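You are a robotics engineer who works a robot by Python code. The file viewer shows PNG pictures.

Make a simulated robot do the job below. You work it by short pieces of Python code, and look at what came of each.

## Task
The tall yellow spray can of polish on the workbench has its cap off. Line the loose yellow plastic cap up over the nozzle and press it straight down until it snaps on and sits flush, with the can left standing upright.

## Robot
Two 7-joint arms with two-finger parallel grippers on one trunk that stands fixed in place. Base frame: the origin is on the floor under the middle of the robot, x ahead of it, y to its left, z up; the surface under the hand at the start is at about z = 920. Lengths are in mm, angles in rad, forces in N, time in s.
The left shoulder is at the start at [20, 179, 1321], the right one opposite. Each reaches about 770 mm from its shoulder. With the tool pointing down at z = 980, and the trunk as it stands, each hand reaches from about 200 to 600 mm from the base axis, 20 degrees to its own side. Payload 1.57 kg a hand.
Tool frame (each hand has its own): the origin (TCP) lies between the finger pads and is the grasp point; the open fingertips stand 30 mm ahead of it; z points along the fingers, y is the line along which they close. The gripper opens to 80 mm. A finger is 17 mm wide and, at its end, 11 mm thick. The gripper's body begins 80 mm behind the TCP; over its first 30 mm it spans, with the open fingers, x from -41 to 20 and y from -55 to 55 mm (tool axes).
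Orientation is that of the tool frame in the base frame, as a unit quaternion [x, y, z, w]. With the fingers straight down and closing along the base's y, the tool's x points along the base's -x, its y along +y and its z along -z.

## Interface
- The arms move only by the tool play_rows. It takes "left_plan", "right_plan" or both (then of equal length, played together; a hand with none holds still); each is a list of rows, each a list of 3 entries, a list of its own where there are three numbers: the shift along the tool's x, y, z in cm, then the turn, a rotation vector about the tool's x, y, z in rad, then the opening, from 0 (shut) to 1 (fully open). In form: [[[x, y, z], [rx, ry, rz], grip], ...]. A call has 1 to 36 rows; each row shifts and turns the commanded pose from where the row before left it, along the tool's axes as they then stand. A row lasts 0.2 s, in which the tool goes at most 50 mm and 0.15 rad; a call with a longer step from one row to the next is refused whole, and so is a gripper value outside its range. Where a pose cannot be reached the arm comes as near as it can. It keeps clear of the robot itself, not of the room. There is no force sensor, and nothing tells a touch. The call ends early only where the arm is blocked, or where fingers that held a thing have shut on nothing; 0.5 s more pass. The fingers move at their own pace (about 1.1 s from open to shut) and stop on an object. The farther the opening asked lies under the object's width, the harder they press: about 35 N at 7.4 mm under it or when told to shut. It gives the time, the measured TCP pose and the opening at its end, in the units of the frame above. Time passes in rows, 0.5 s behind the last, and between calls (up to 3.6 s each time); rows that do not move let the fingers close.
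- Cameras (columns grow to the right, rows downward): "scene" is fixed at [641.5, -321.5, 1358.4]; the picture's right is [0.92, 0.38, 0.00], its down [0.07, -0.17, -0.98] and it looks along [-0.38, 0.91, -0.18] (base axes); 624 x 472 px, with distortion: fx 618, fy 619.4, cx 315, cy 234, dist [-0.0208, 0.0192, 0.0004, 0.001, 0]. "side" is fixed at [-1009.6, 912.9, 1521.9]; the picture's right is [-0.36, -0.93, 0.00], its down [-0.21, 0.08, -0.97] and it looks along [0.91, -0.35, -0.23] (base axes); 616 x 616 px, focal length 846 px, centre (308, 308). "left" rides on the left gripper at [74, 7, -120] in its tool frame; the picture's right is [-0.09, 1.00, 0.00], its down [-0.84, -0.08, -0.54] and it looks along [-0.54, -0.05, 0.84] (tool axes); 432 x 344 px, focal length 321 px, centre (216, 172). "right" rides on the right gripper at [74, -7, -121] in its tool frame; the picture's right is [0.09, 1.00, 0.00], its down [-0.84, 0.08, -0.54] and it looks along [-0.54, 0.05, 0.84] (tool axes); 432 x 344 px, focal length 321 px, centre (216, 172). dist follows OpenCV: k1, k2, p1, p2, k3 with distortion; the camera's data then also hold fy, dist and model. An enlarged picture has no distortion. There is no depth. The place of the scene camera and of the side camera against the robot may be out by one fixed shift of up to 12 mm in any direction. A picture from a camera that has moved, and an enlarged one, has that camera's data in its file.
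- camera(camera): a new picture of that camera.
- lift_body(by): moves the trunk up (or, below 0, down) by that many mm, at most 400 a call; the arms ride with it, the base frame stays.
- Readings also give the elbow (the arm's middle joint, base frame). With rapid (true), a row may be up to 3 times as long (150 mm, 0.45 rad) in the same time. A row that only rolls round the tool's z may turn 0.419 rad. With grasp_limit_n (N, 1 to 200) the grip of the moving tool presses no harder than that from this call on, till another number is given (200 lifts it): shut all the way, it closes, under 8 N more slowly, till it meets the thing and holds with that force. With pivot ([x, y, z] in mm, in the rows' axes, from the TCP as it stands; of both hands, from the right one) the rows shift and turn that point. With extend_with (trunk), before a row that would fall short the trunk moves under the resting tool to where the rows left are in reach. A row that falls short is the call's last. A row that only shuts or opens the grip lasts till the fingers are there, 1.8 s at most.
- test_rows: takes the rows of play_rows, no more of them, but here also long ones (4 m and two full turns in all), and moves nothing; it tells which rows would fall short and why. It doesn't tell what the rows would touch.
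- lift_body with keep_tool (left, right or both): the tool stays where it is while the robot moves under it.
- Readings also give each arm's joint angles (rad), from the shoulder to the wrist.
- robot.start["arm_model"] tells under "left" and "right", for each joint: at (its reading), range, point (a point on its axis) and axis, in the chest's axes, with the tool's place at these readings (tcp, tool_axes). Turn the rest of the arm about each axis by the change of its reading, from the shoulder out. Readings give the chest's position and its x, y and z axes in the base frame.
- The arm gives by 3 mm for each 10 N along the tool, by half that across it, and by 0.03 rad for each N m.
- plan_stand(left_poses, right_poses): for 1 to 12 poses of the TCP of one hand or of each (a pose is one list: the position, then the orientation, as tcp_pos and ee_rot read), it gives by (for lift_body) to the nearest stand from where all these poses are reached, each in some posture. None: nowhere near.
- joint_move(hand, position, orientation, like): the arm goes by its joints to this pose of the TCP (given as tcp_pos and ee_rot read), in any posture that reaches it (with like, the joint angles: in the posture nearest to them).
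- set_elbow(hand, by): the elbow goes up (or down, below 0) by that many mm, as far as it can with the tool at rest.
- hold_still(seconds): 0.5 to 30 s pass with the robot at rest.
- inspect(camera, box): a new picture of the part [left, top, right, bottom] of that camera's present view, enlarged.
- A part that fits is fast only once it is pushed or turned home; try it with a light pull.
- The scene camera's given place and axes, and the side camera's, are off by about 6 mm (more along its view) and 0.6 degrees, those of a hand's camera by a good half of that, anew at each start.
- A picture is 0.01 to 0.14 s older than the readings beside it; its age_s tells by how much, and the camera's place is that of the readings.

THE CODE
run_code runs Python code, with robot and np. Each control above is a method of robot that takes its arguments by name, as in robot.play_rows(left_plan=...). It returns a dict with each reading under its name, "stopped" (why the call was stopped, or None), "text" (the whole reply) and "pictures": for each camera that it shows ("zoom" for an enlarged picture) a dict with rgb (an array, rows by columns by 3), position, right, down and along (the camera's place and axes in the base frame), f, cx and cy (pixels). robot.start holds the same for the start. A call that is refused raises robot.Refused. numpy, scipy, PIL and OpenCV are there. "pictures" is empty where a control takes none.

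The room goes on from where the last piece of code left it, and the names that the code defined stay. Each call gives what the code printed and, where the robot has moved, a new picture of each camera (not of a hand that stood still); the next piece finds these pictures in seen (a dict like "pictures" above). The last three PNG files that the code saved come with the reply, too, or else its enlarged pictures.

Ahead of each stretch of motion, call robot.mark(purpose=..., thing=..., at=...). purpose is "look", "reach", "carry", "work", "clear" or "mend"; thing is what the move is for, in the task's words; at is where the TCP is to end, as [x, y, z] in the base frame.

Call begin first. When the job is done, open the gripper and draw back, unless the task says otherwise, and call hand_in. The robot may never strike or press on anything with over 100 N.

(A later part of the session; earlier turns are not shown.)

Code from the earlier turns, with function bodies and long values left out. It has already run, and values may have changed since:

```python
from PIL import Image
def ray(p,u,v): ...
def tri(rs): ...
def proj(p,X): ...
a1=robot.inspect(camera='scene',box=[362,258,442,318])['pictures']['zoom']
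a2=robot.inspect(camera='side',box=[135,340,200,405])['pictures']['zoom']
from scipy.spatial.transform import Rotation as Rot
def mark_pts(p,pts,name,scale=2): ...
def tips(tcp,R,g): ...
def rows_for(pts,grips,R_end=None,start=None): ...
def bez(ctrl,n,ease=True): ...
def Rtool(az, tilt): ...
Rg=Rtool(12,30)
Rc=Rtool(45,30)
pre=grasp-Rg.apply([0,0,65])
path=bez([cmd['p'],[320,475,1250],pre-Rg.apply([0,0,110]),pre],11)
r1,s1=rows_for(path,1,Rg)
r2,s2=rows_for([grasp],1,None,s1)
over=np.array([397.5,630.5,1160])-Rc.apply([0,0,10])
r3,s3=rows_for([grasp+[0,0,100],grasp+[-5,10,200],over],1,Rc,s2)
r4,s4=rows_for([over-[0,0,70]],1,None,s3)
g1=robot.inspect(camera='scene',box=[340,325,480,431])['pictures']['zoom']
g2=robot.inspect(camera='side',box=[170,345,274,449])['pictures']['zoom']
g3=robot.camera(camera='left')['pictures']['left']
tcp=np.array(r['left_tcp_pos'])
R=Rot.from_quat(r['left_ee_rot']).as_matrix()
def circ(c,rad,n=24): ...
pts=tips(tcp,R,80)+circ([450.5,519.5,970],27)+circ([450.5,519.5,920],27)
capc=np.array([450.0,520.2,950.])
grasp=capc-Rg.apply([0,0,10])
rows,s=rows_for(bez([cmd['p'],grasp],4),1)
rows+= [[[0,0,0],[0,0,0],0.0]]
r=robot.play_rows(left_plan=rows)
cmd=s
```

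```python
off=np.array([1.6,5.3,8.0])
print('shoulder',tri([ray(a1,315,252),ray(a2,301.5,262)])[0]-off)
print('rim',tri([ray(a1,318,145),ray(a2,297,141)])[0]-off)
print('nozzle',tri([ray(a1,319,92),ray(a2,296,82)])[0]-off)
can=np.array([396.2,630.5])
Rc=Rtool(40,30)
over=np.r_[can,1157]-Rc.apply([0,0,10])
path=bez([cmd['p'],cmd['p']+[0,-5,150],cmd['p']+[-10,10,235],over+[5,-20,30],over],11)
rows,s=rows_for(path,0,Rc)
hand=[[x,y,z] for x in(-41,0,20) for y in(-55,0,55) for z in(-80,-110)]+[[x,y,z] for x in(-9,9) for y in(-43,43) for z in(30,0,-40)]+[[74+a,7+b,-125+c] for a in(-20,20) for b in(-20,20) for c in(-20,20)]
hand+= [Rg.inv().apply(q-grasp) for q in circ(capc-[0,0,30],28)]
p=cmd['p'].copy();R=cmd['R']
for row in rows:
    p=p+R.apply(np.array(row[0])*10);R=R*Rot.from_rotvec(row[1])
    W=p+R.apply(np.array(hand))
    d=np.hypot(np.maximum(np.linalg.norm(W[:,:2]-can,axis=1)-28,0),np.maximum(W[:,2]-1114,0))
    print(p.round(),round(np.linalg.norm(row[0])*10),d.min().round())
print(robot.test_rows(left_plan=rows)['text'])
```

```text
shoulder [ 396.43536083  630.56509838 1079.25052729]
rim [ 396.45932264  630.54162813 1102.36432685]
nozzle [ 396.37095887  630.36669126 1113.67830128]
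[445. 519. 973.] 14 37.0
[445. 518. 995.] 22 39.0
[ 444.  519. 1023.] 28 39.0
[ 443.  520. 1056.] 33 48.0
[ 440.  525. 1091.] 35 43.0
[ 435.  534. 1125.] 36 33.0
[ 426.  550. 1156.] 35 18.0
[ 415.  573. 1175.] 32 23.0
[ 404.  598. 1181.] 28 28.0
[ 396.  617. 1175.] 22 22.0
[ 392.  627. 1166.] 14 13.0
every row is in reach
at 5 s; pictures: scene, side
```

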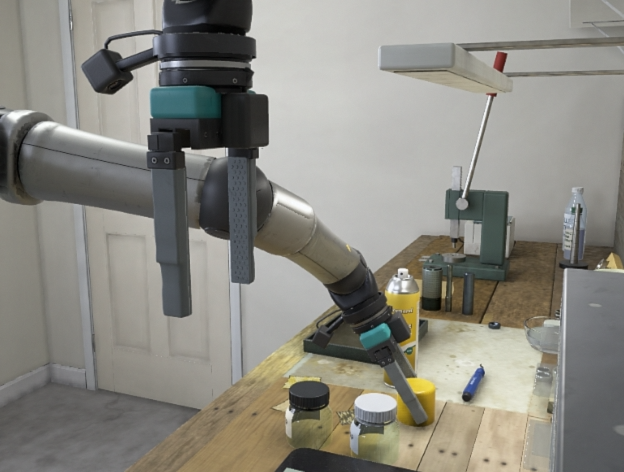

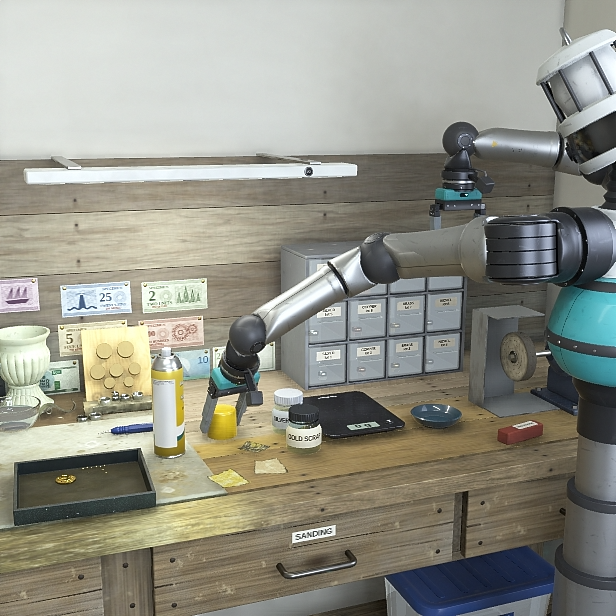

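```python
robot.mark(purpose='carry',thing='yellow plastic cap',at=over.tolist())
r=robot.play_rows(left_plan=rows);cmd=s
print(r['text']); rO=r
k1=robot.inspect(camera='scene',box=[340,215,466,310])['pictures']['zoom']
k2=robot.inspect(camera='side',box=[115,298,219,402])['pictures']['zoom']
k3=robot.camera(camera='left')['pictures']['left']
mark_pts(k1,[],'f1.png');mark_pts(k2,[],'f2.png');mark_pts(k3,[],'f3.png')
```

```text
time: 7.5
left_tcp_pos: [393.5, 627.8, 1165.3]
left_ee_rot: [-0.33, 0.907, 0.091, 0.243]
left_finger_gap: 55.4
left_joint angles: [1.801, 0.302, 1.721, 1.293, 1.735, 1.103, 2.143]
left_elbow: [282.0, 293.8, 1380.8]
right_tcp_pos: [396.2, 59.1, 1255.9]
right_ee_rot: [0.0, 1.0, 0.0, -0.001]
right_finger_gap: 80.1
right_joint angles: [1.951, 0.126, -1.593, 1.381, -1.203, 1.667, -1.874]
right_elbow: [289.7, -188.8, 1426.9]
left joints allow a turn about the tool's z of: [5.585, -0.873]
trunk travel left (down, up): [-374.0, 196.0]
chest position: [1.2, -0.2, 1321.4]
chest axes: [[1.0, 0.0, -0.0001], [0.0, 1.0, 0.0], [0.0001, 0.0, 1.0]]
at 8 s; pictures: scene, left, side, f1.png, f2.png, f3.png
```

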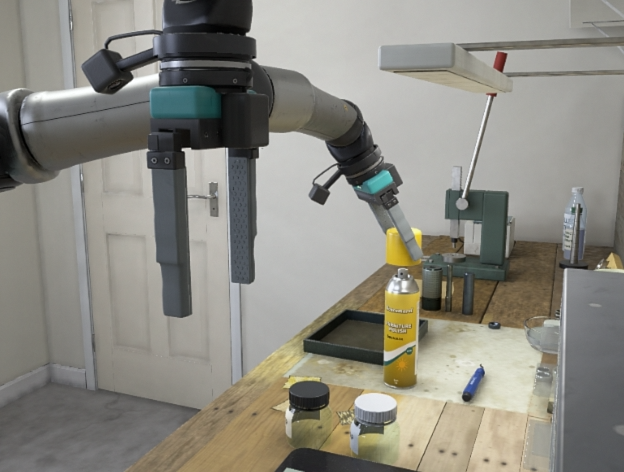

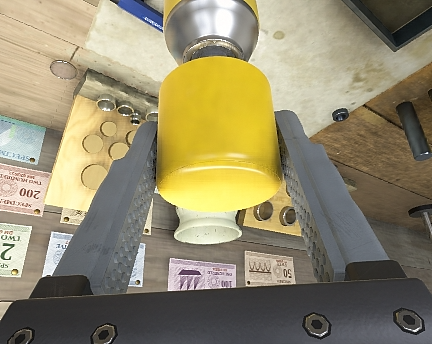

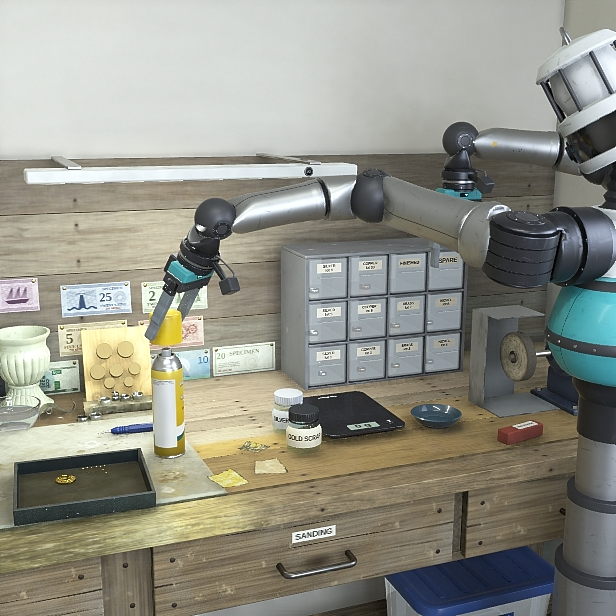

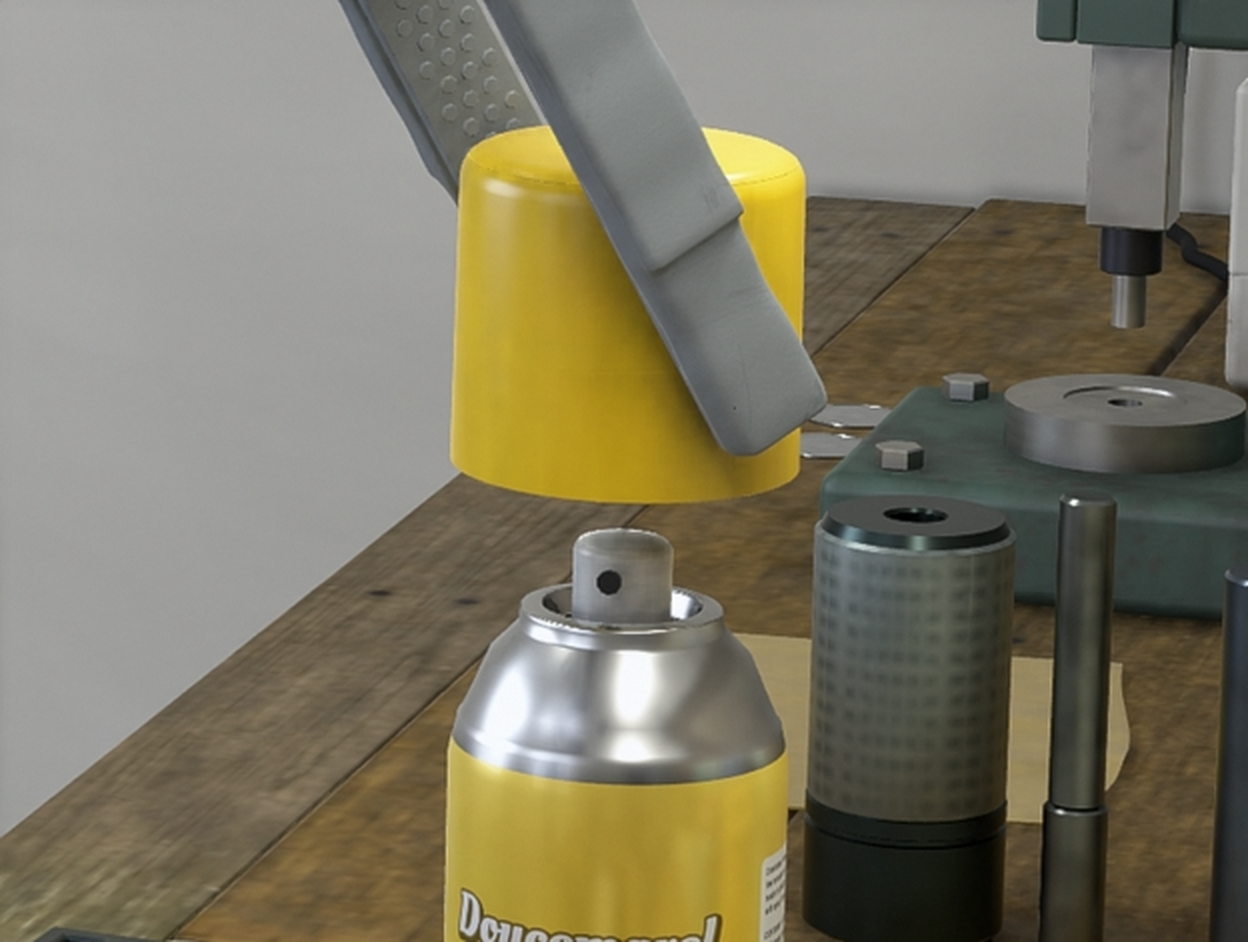

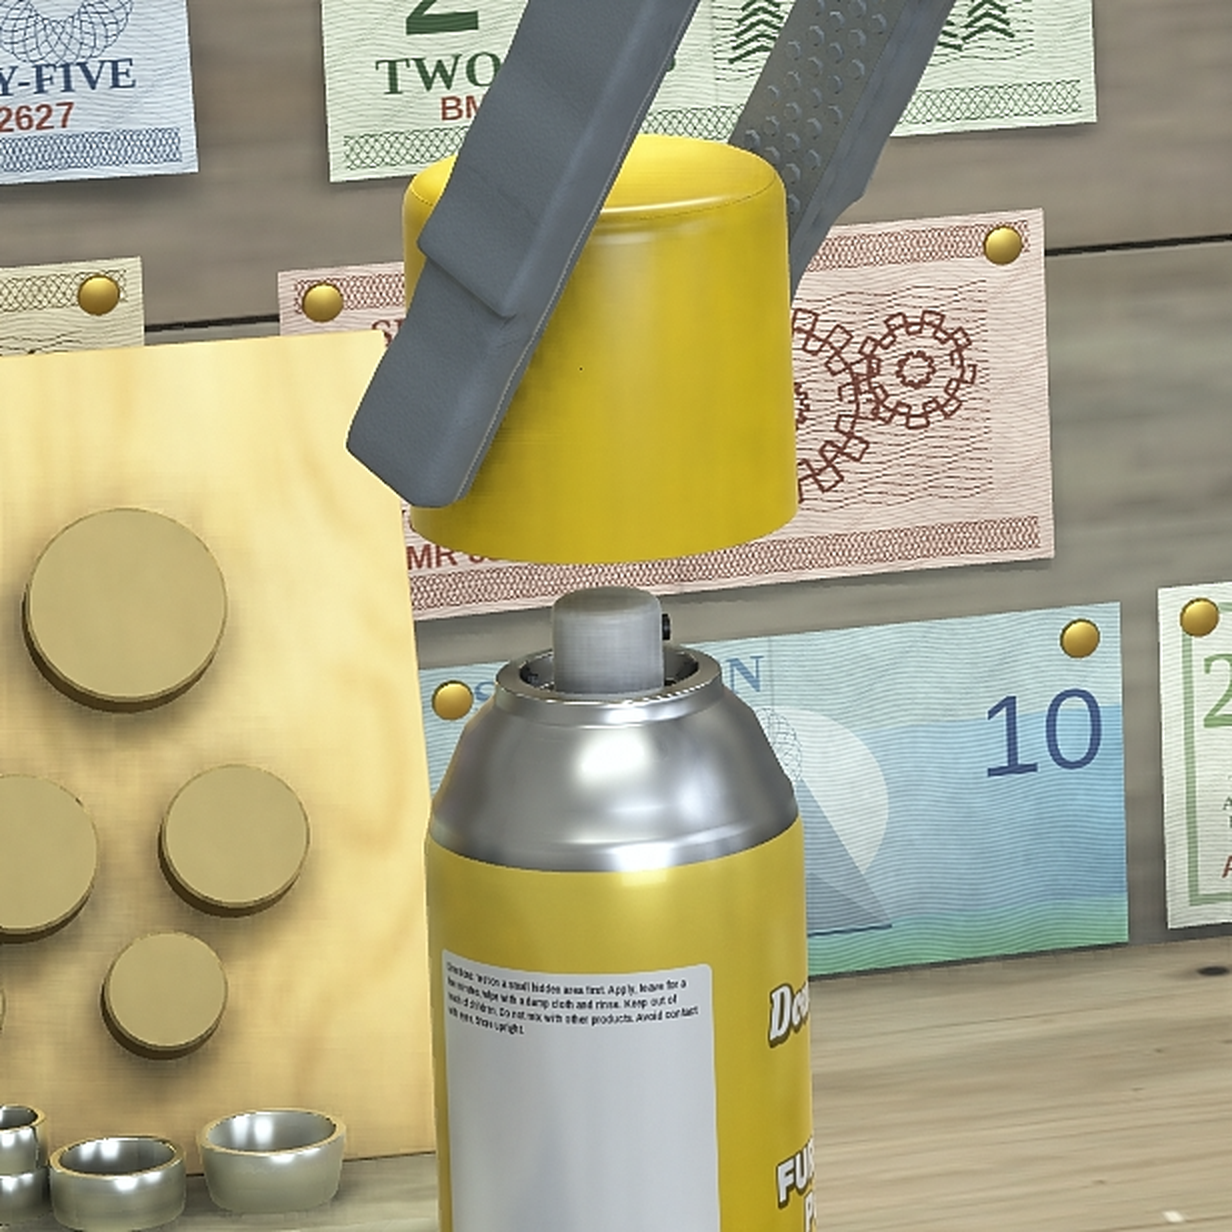

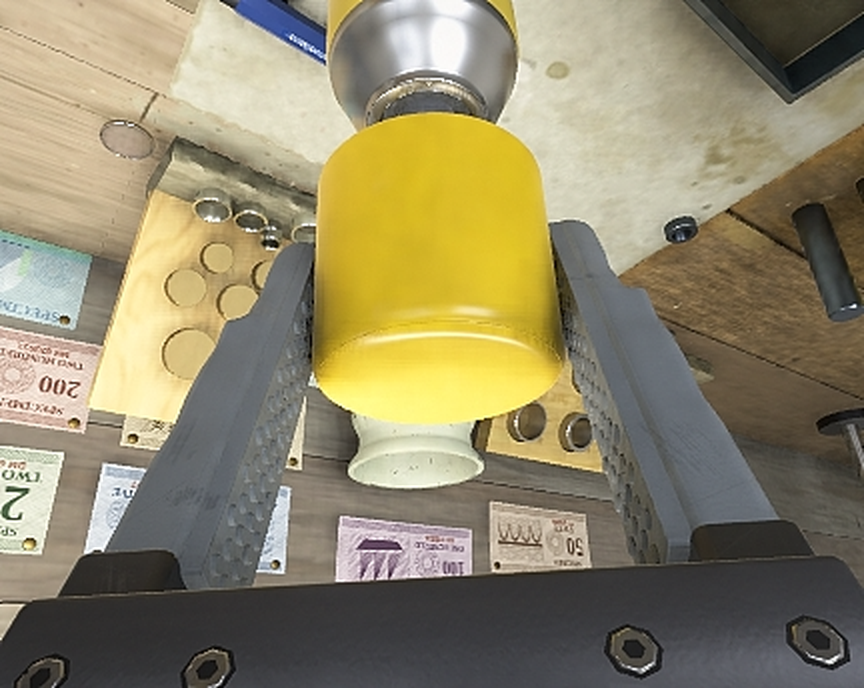

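```python
tgt=cmd['p']-[0,0,39]
robot.mark(purpose='carry',thing='yellow plastic cap',at=tgt.tolist())
rows,s=rows_for(bez([cmd['p'],tgt],5),0)
r=robot.play_rows(left_plan=rows);cmd=s
print(cmd['p'],r['text'])
def look():
    a=robot.inspect(camera='scene',box=[350,240,454,318])['pictures']['zoom']
    b=robot.inspect(camera='side',box=[115,308,219,412])['pictures']['zoom']
    c=robot.camera(camera='left')['pictures']['left']
    mark_pts(a,[],'f1.png');mark_pts(b,[],'f2.png');mark_pts(c,[],'f3.png')
    return a,b,c
m=look()
```

```text
[ 392.36977778  627.28606195 1126.66025404] time: 8.9
left_tcp_pos: [392.5, 626.7, 1125.9]
left_ee_rot: [-0.329, 0.908, 0.09, 0.244]
left_finger_gap: 55.4
left_joint angles: [1.737, 0.311, 1.792, 1.306, 1.803, 1.045, 2.093]
left_elbow: [284.1, 291.1, 1361.3]
right_tcp_pos: [396.1, 59.2, 1256.0]
right_ee_rot: [0.0, 1.0, 0.0, -0.001]
right_finger_gap: 80.1
right_joint angles: [1.953, 0.126, -1.593, 1.379, -1.203, 1.667, -1.874]
right_elbow: [292.6, -189.5, 1429.9]
left joints allow a turn about the tool's z of: [5.585, -0.873]
trunk travel left (down, up): [-374.0, 196.0]
chest position: [1.1, -0.1, 1321.4]
chest axes: [[1.0, 0.0, 0.0], [0.0, 1.0, -0.0001], [0.0, 0.0001, 1.0]]
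at 9 s; pictures: scene, left, side, f1.png, f2.png, f3.png
```

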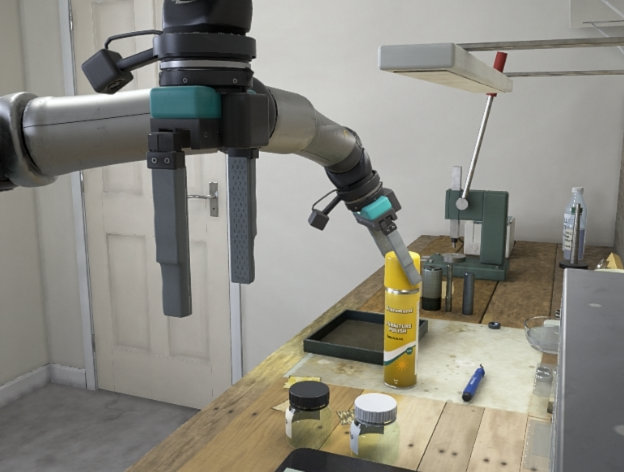

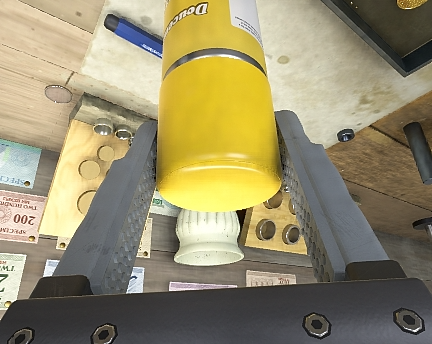

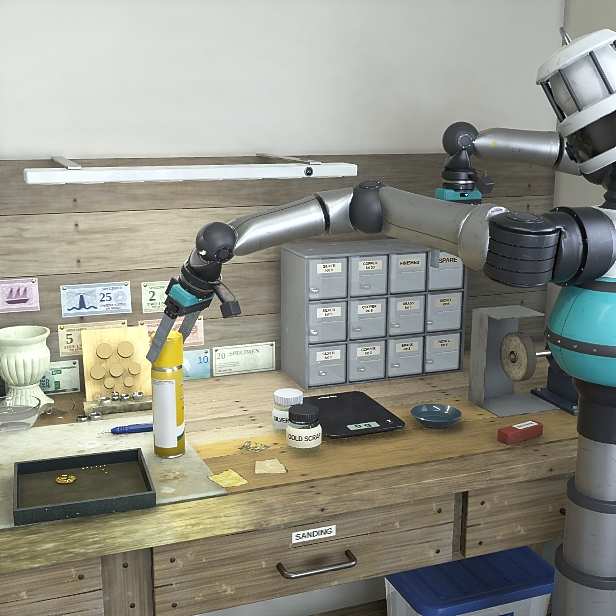

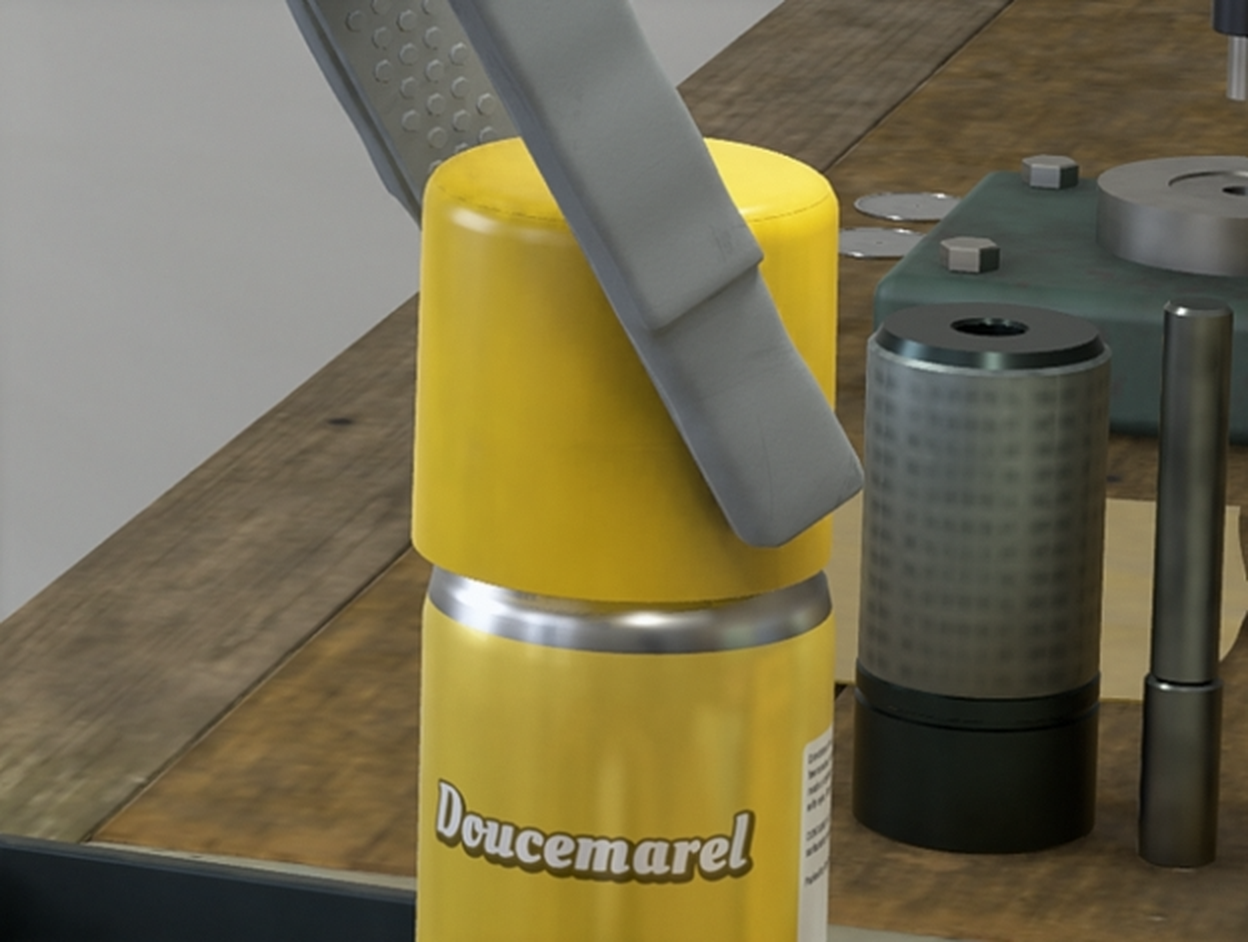

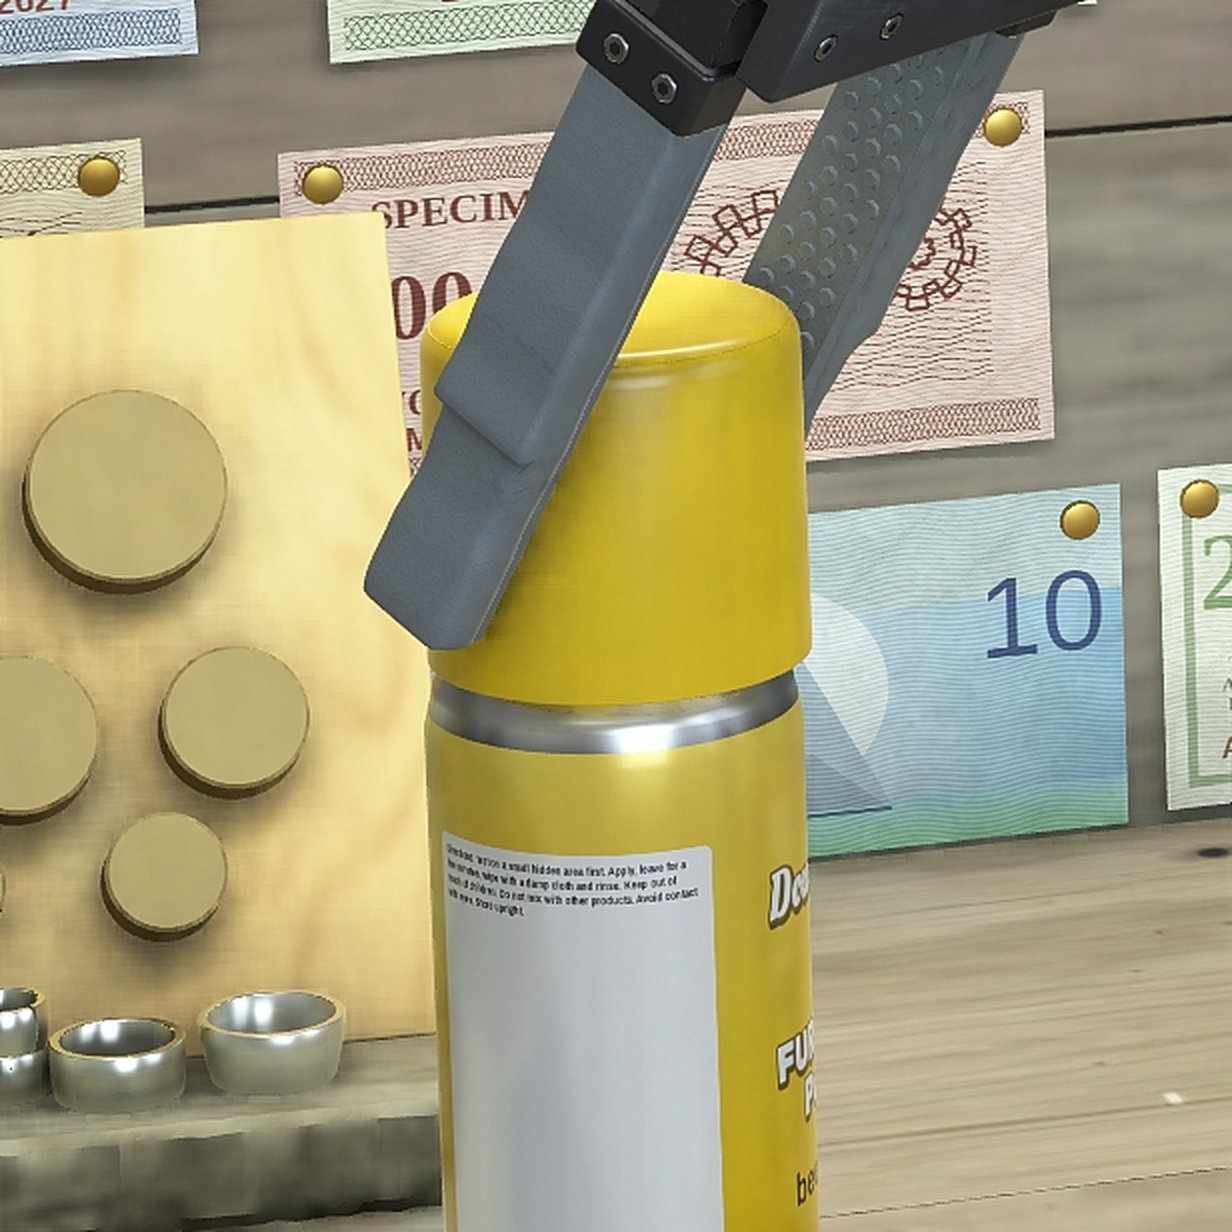

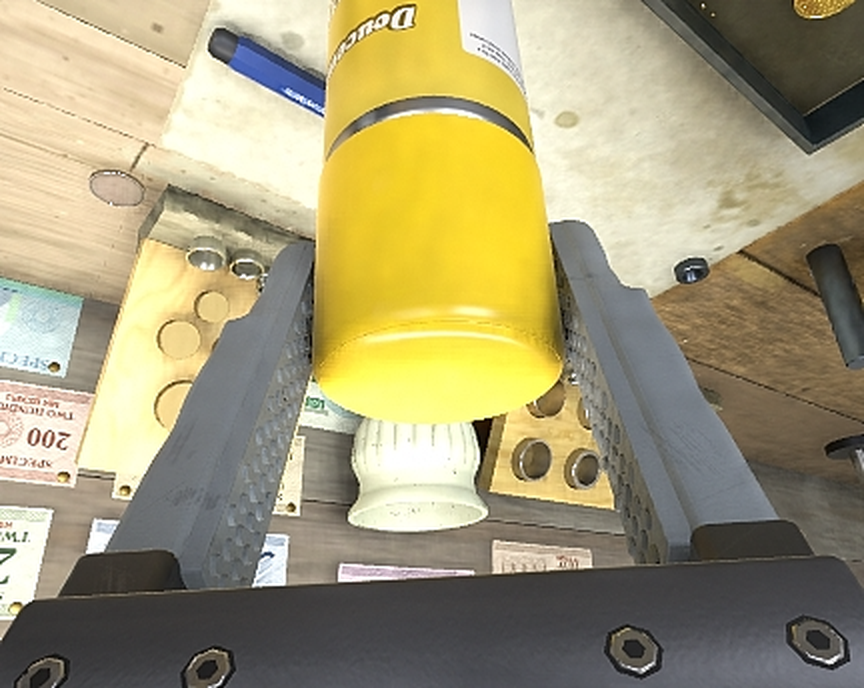

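```python
p0=cmd['p'].copy();fw=np.array([np.cos(np.radians(40)),np.sin(np.radians(40)),0])
c=p0+[1.0,1.2,0]
pts=[c-[0,0,1],c-[0,0,3],c-[0,0,5],c-[0,0,7],c-[0,0,9]+0.3*fw,c-[0,0,11]+0.7*fw,c-[0,0,13]+1.1*fw,c-[0,0,14.5]+1.4*fw]
robot.mark(purpose='work',thing='yellow plastic cap',at=(c-[0,0,8]).tolist())
rows,s=rows_for(pts,0)
r=robot.play_rows(left_plan=rows);cmd=s
print(cmd['p'],r['stopped'],r['text'])
m2=look()
```

```text
[ 394.44224     629.38596461 1112.16025404] None time: 10.7
left_tcp_pos: [393.7, 627.6, 1121.5]
left_ee_rot: [-0.33, 0.907, 0.089, 0.245]
left_finger_gap: 55.4
left_joint angles: [1.721, 0.326, 1.803, 1.279, 1.808, 1.038, 2.101]
left_elbow: [286.5, 302.9, 1354.8]
right_tcp_pos: [395.8, 57.1, 1256.0]
right_ee_rot: [0.0, 1.0, 0.001, -0.001]
right_finger_gap: 80.1
right_joint angles: [1.951, 0.126, -1.593, 1.381, -1.204, 1.665, -1.874]
right_elbow: [291.8, -188.1, 1430.1]
left joints allow a turn about the tool's z of: [5.585, -0.873]
trunk travel left (down, up): [-374.0, 196.0]
chest position: [-1.5, -2.4, 1322.3]
chest axes: [[1.0, 0.0, 0.001], [0.0, 1.0, 0.0016], [-0.001, -0.0016, 1.0]]
at 11 s; pictures: scene, left, side, f1.png, f2.png, f3.png
```

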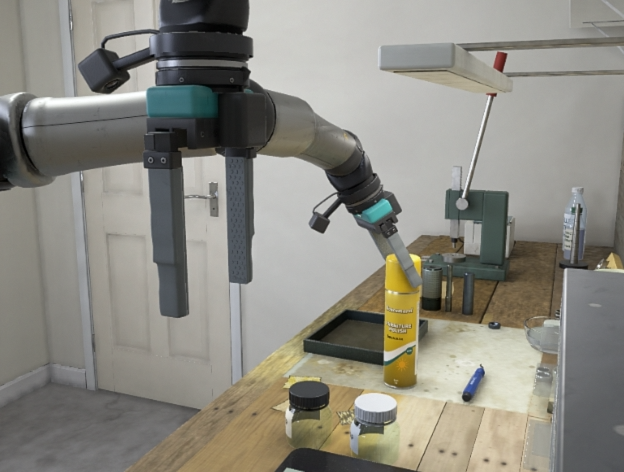

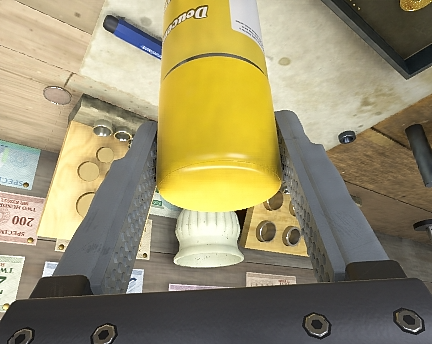

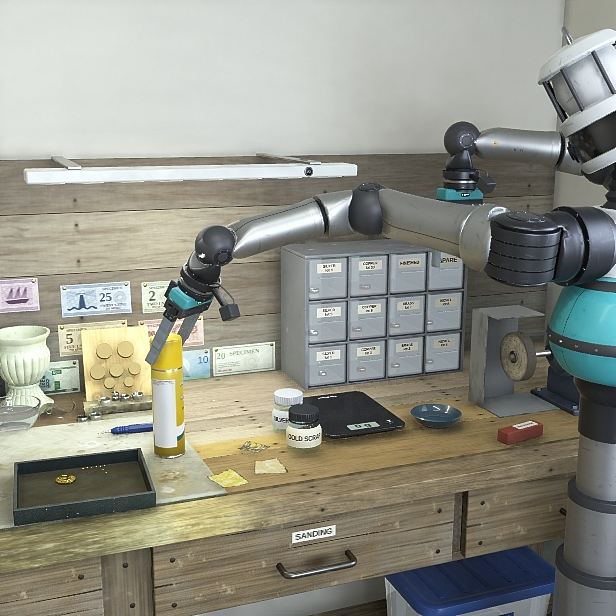

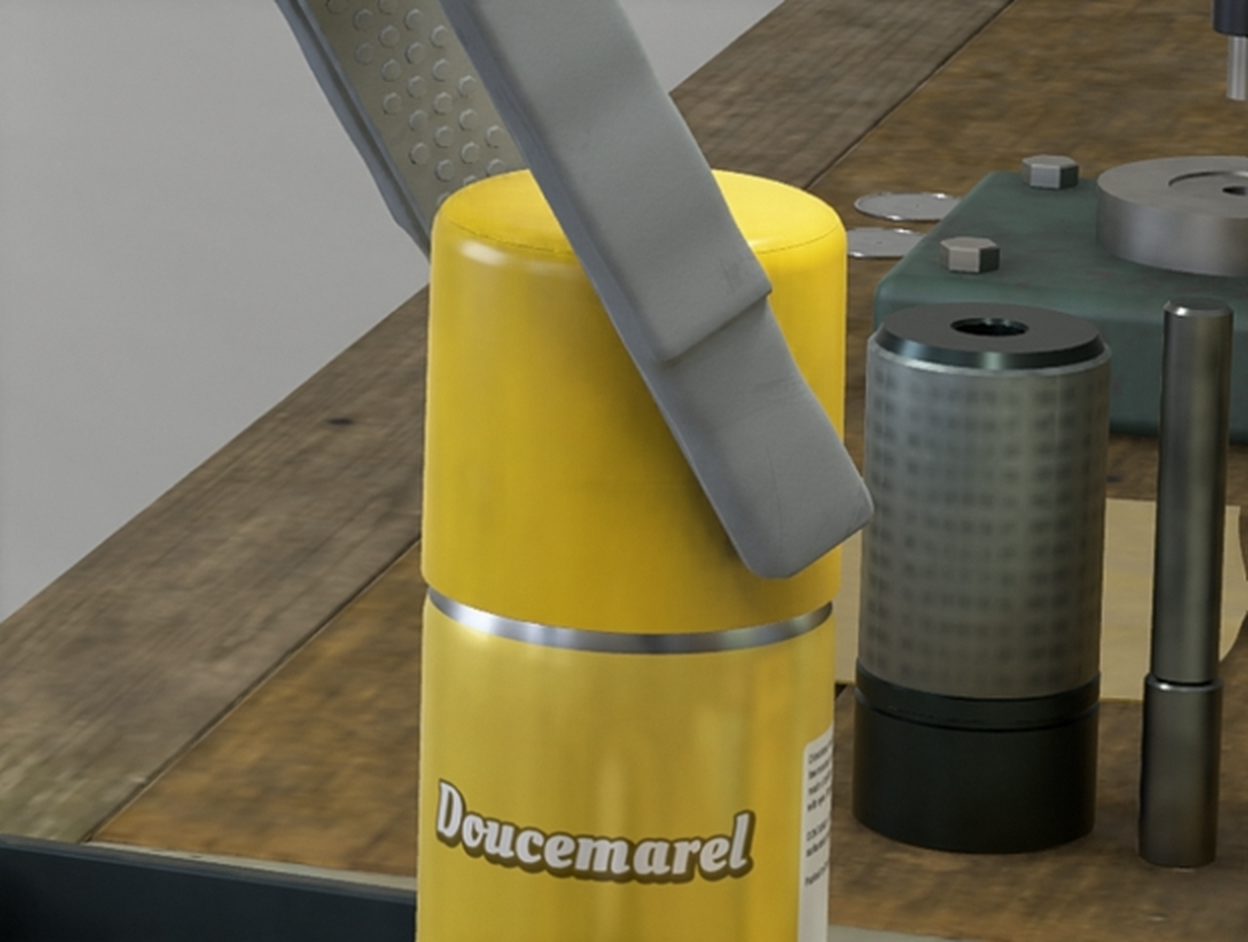

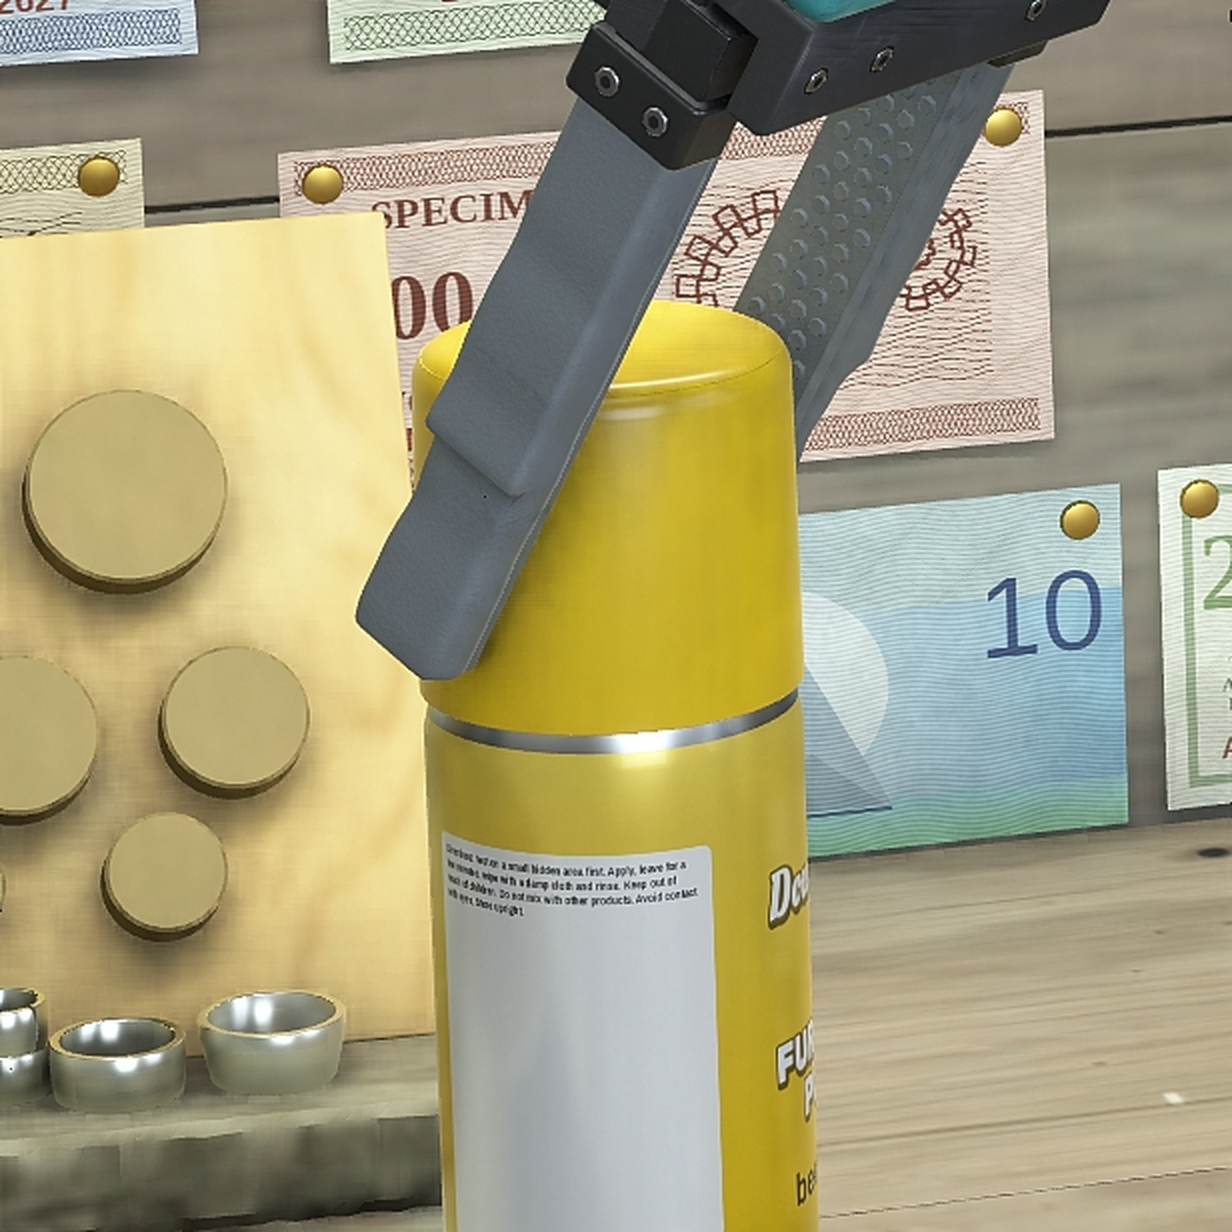

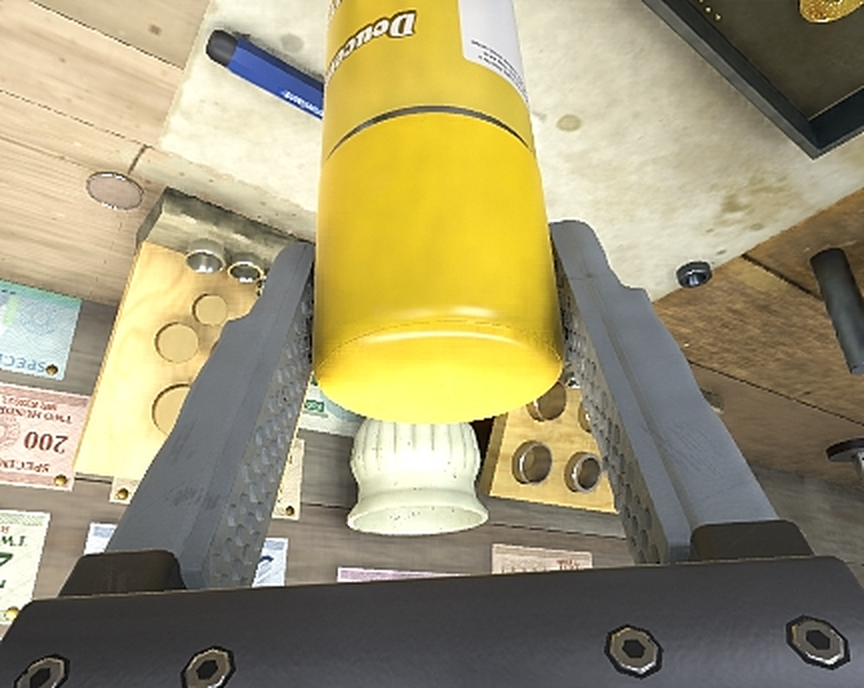

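```python
p1=cmd['p'].copy()
pts=[p1-[0,0,d]+0.19*d*fw for d in (1.5,3,4,5)]
robot.mark(purpose='work',thing='yellow plastic cap',at=[393.6,627.7,1118.7])
rows,s=rows_for(pts,0)
r=robot.play_rows(left_plan=rows);cmd=s
print(cmd['p'],r['stopped'],r['text'])
m3=look()
```

```text
[ 395.16998223  629.99661283 1107.16025404] None time: 11.6
left_tcp_pos: [393.8, 627.7, 1121.5]
left_ee_rot: [-0.33, 0.907, 0.089, 0.245]
left_finger_gap: 55.4
left_joint angles: [1.719, 0.33, 1.803, 1.271, 1.806, 1.038, 2.108]
left_elbow: [284.1, 299.8, 1357.2]
right_tcp_pos: [393.9, 56.4, 1256.9]
right_ee_rot: [0.0, 1.0, 0.001, 0.0]
right_finger_gap: 80.1
right_joint angles: [1.951, 0.126, -1.593, 1.381, -1.204, 1.665, -1.873]
right_elbow: [291.8, -188.1, 1430.1]
left joints allow a turn about the tool's z of: [5.585, -0.873]
trunk travel left (down, up): [-374.0, 196.0]
chest position: [-1.9, -3.4, 1321.7]
chest axes: [[1.0, 0.0, 0.0016], [0.0, 1.0, 0.0022], [-0.0016, -0.0022, 1.0]]
at 12 s; pictures: scene, side, f1.png, f2.png, f3.png
```

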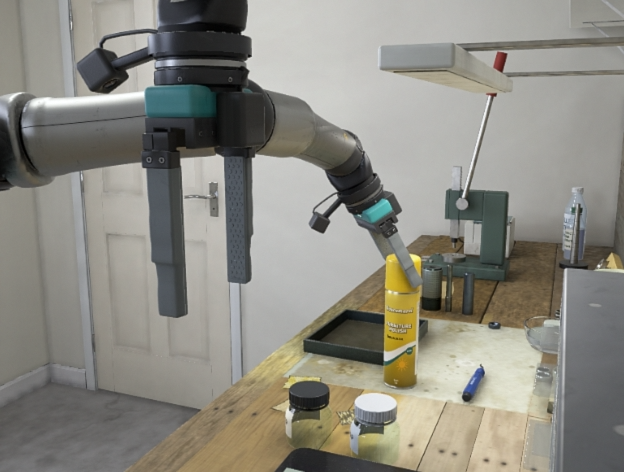

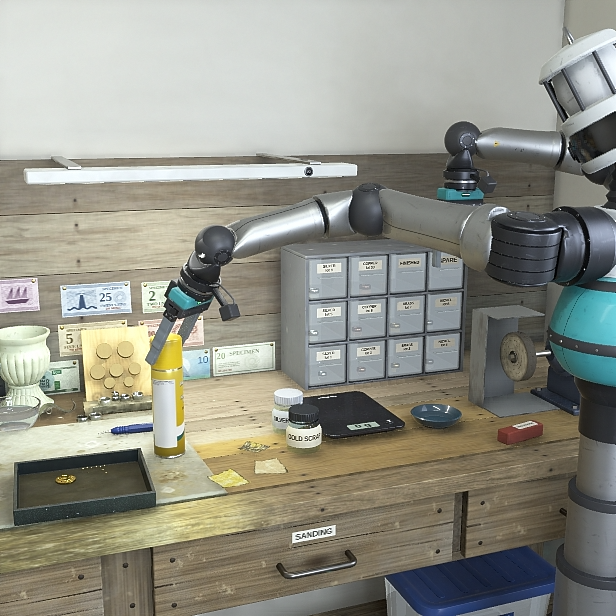

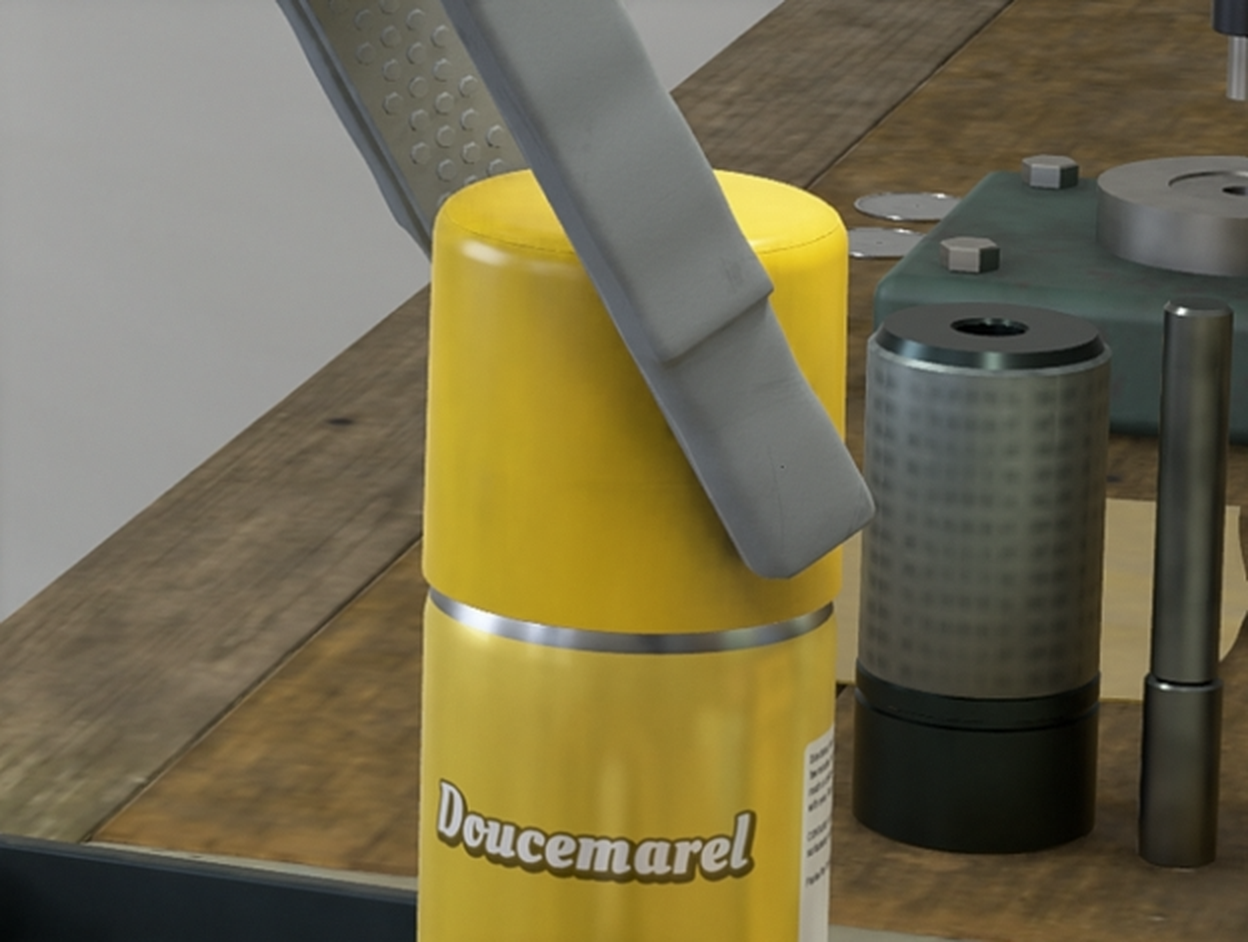

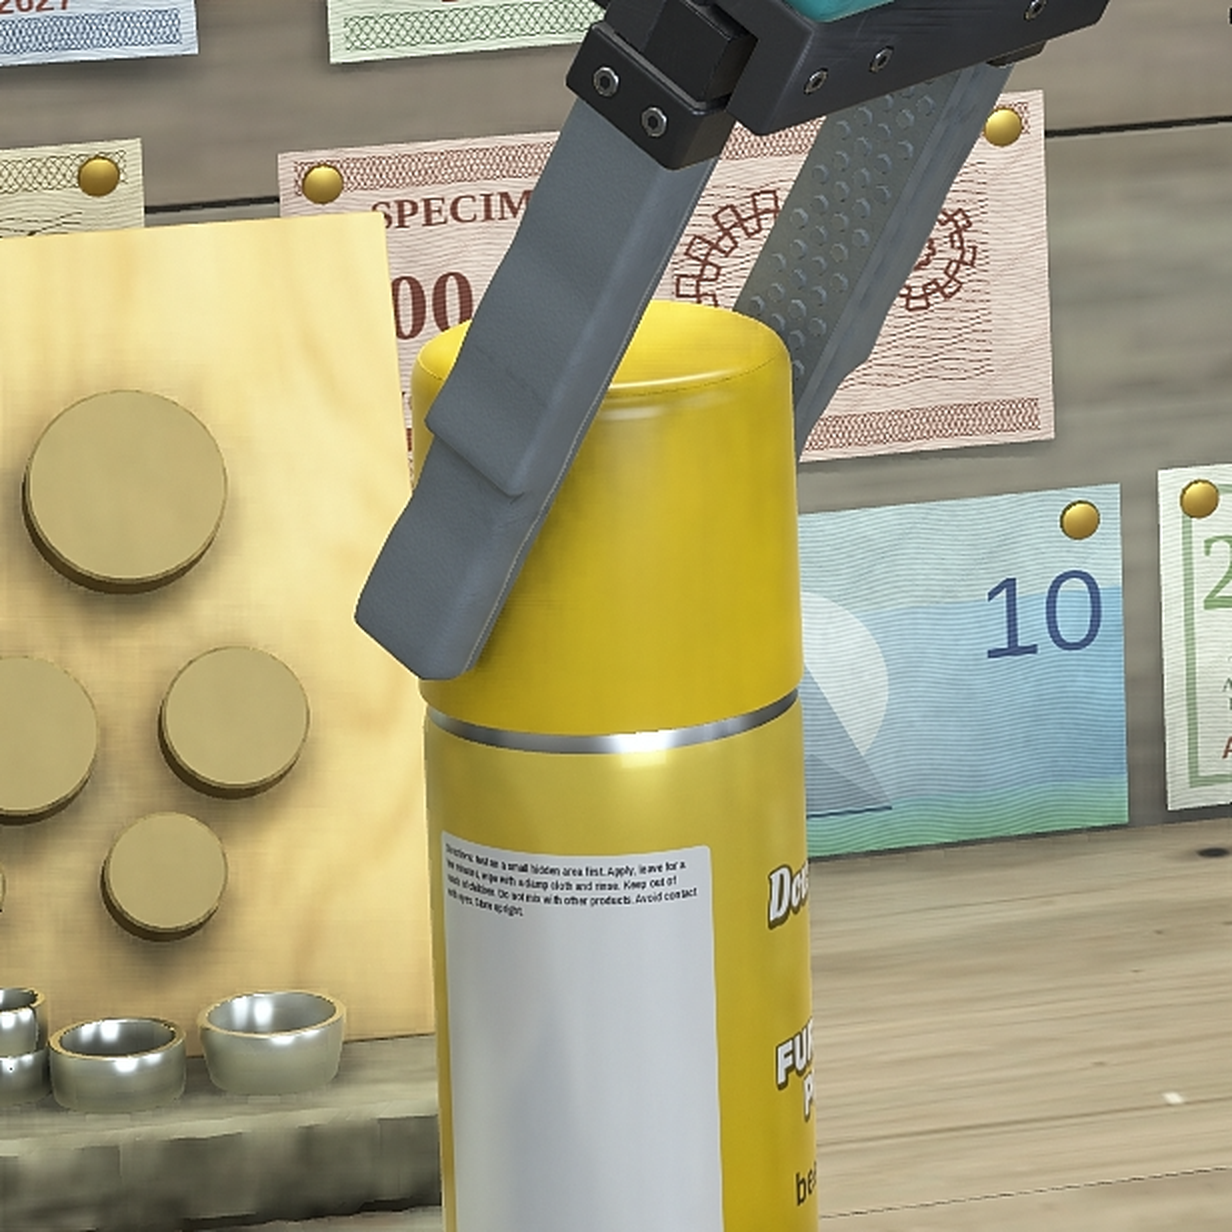

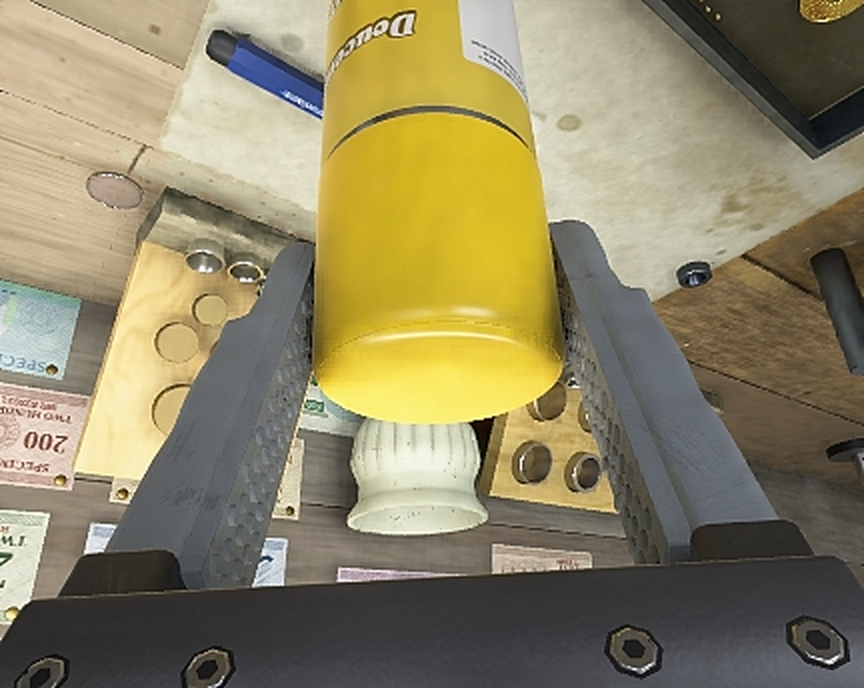

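```python
b0=robot.inspect(camera='scene',box=[350,322,454,400])['pictures']['zoom']
pts=[c-[0,0,14]+1.3*fw,c-[0,0,9]+0.5*fw,c-[0,0,4.5],c-[0,0,2],c-[0,0,0]]
robot.mark(purpose='work',thing='yellow plastic cap',at=c.tolist())
rows,s=rows_for(pts,0)
r=robot.play_rows(left_plan=rows);cmd=s
print(cmd['p'],r['stopped'],r['text'])
m4=look()
b1=robot.inspect(camera='scene',box=[350,322,454,400])['pictures']['zoom']
Image.fromarray(np.hstack([b0['rgb'],b1['rgb']])).save('f3.png')
```

```text
[ 393.36977778  628.48606195 1126.66025404] None time: 13.1
left_tcp_pos: [393.3, 628.4, 1125.1]
left_ee_rot: [-0.331, 0.908, 0.087, 0.242]
left_finger_gap: 55.4
left_joint angles: [1.735, 0.321, 1.792, 1.288, 1.796, 1.049, 2.105]
left_elbow: [286.7, 298.2, 1358.2]
right_tcp_pos: [395.9, 60.5, 1257.0]
right_ee_rot: [0.0, 1.0, 0.0, -0.001]
right_finger_gap: 80.1
right_joint angles: [1.953, 0.126, -1.593, 1.379, -1.203, 1.667, -1.874]
right_elbow: [290.9, -188.4, 1430.2]
left joints allow a turn about the tool's z of: [5.585, -0.873]
trunk travel left (down, up): [-374.0, 196.0]
chest position: [-0.6, 0.1, 1321.9]
chest axes: [[1.0, 0.0, -0.0002], [0.0, 1.0, -0.0003], [0.0002, 0.0003, 1.0]]
at 13 s; pictures: scene, left, side, f1.png, f2.png, f3.png
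```

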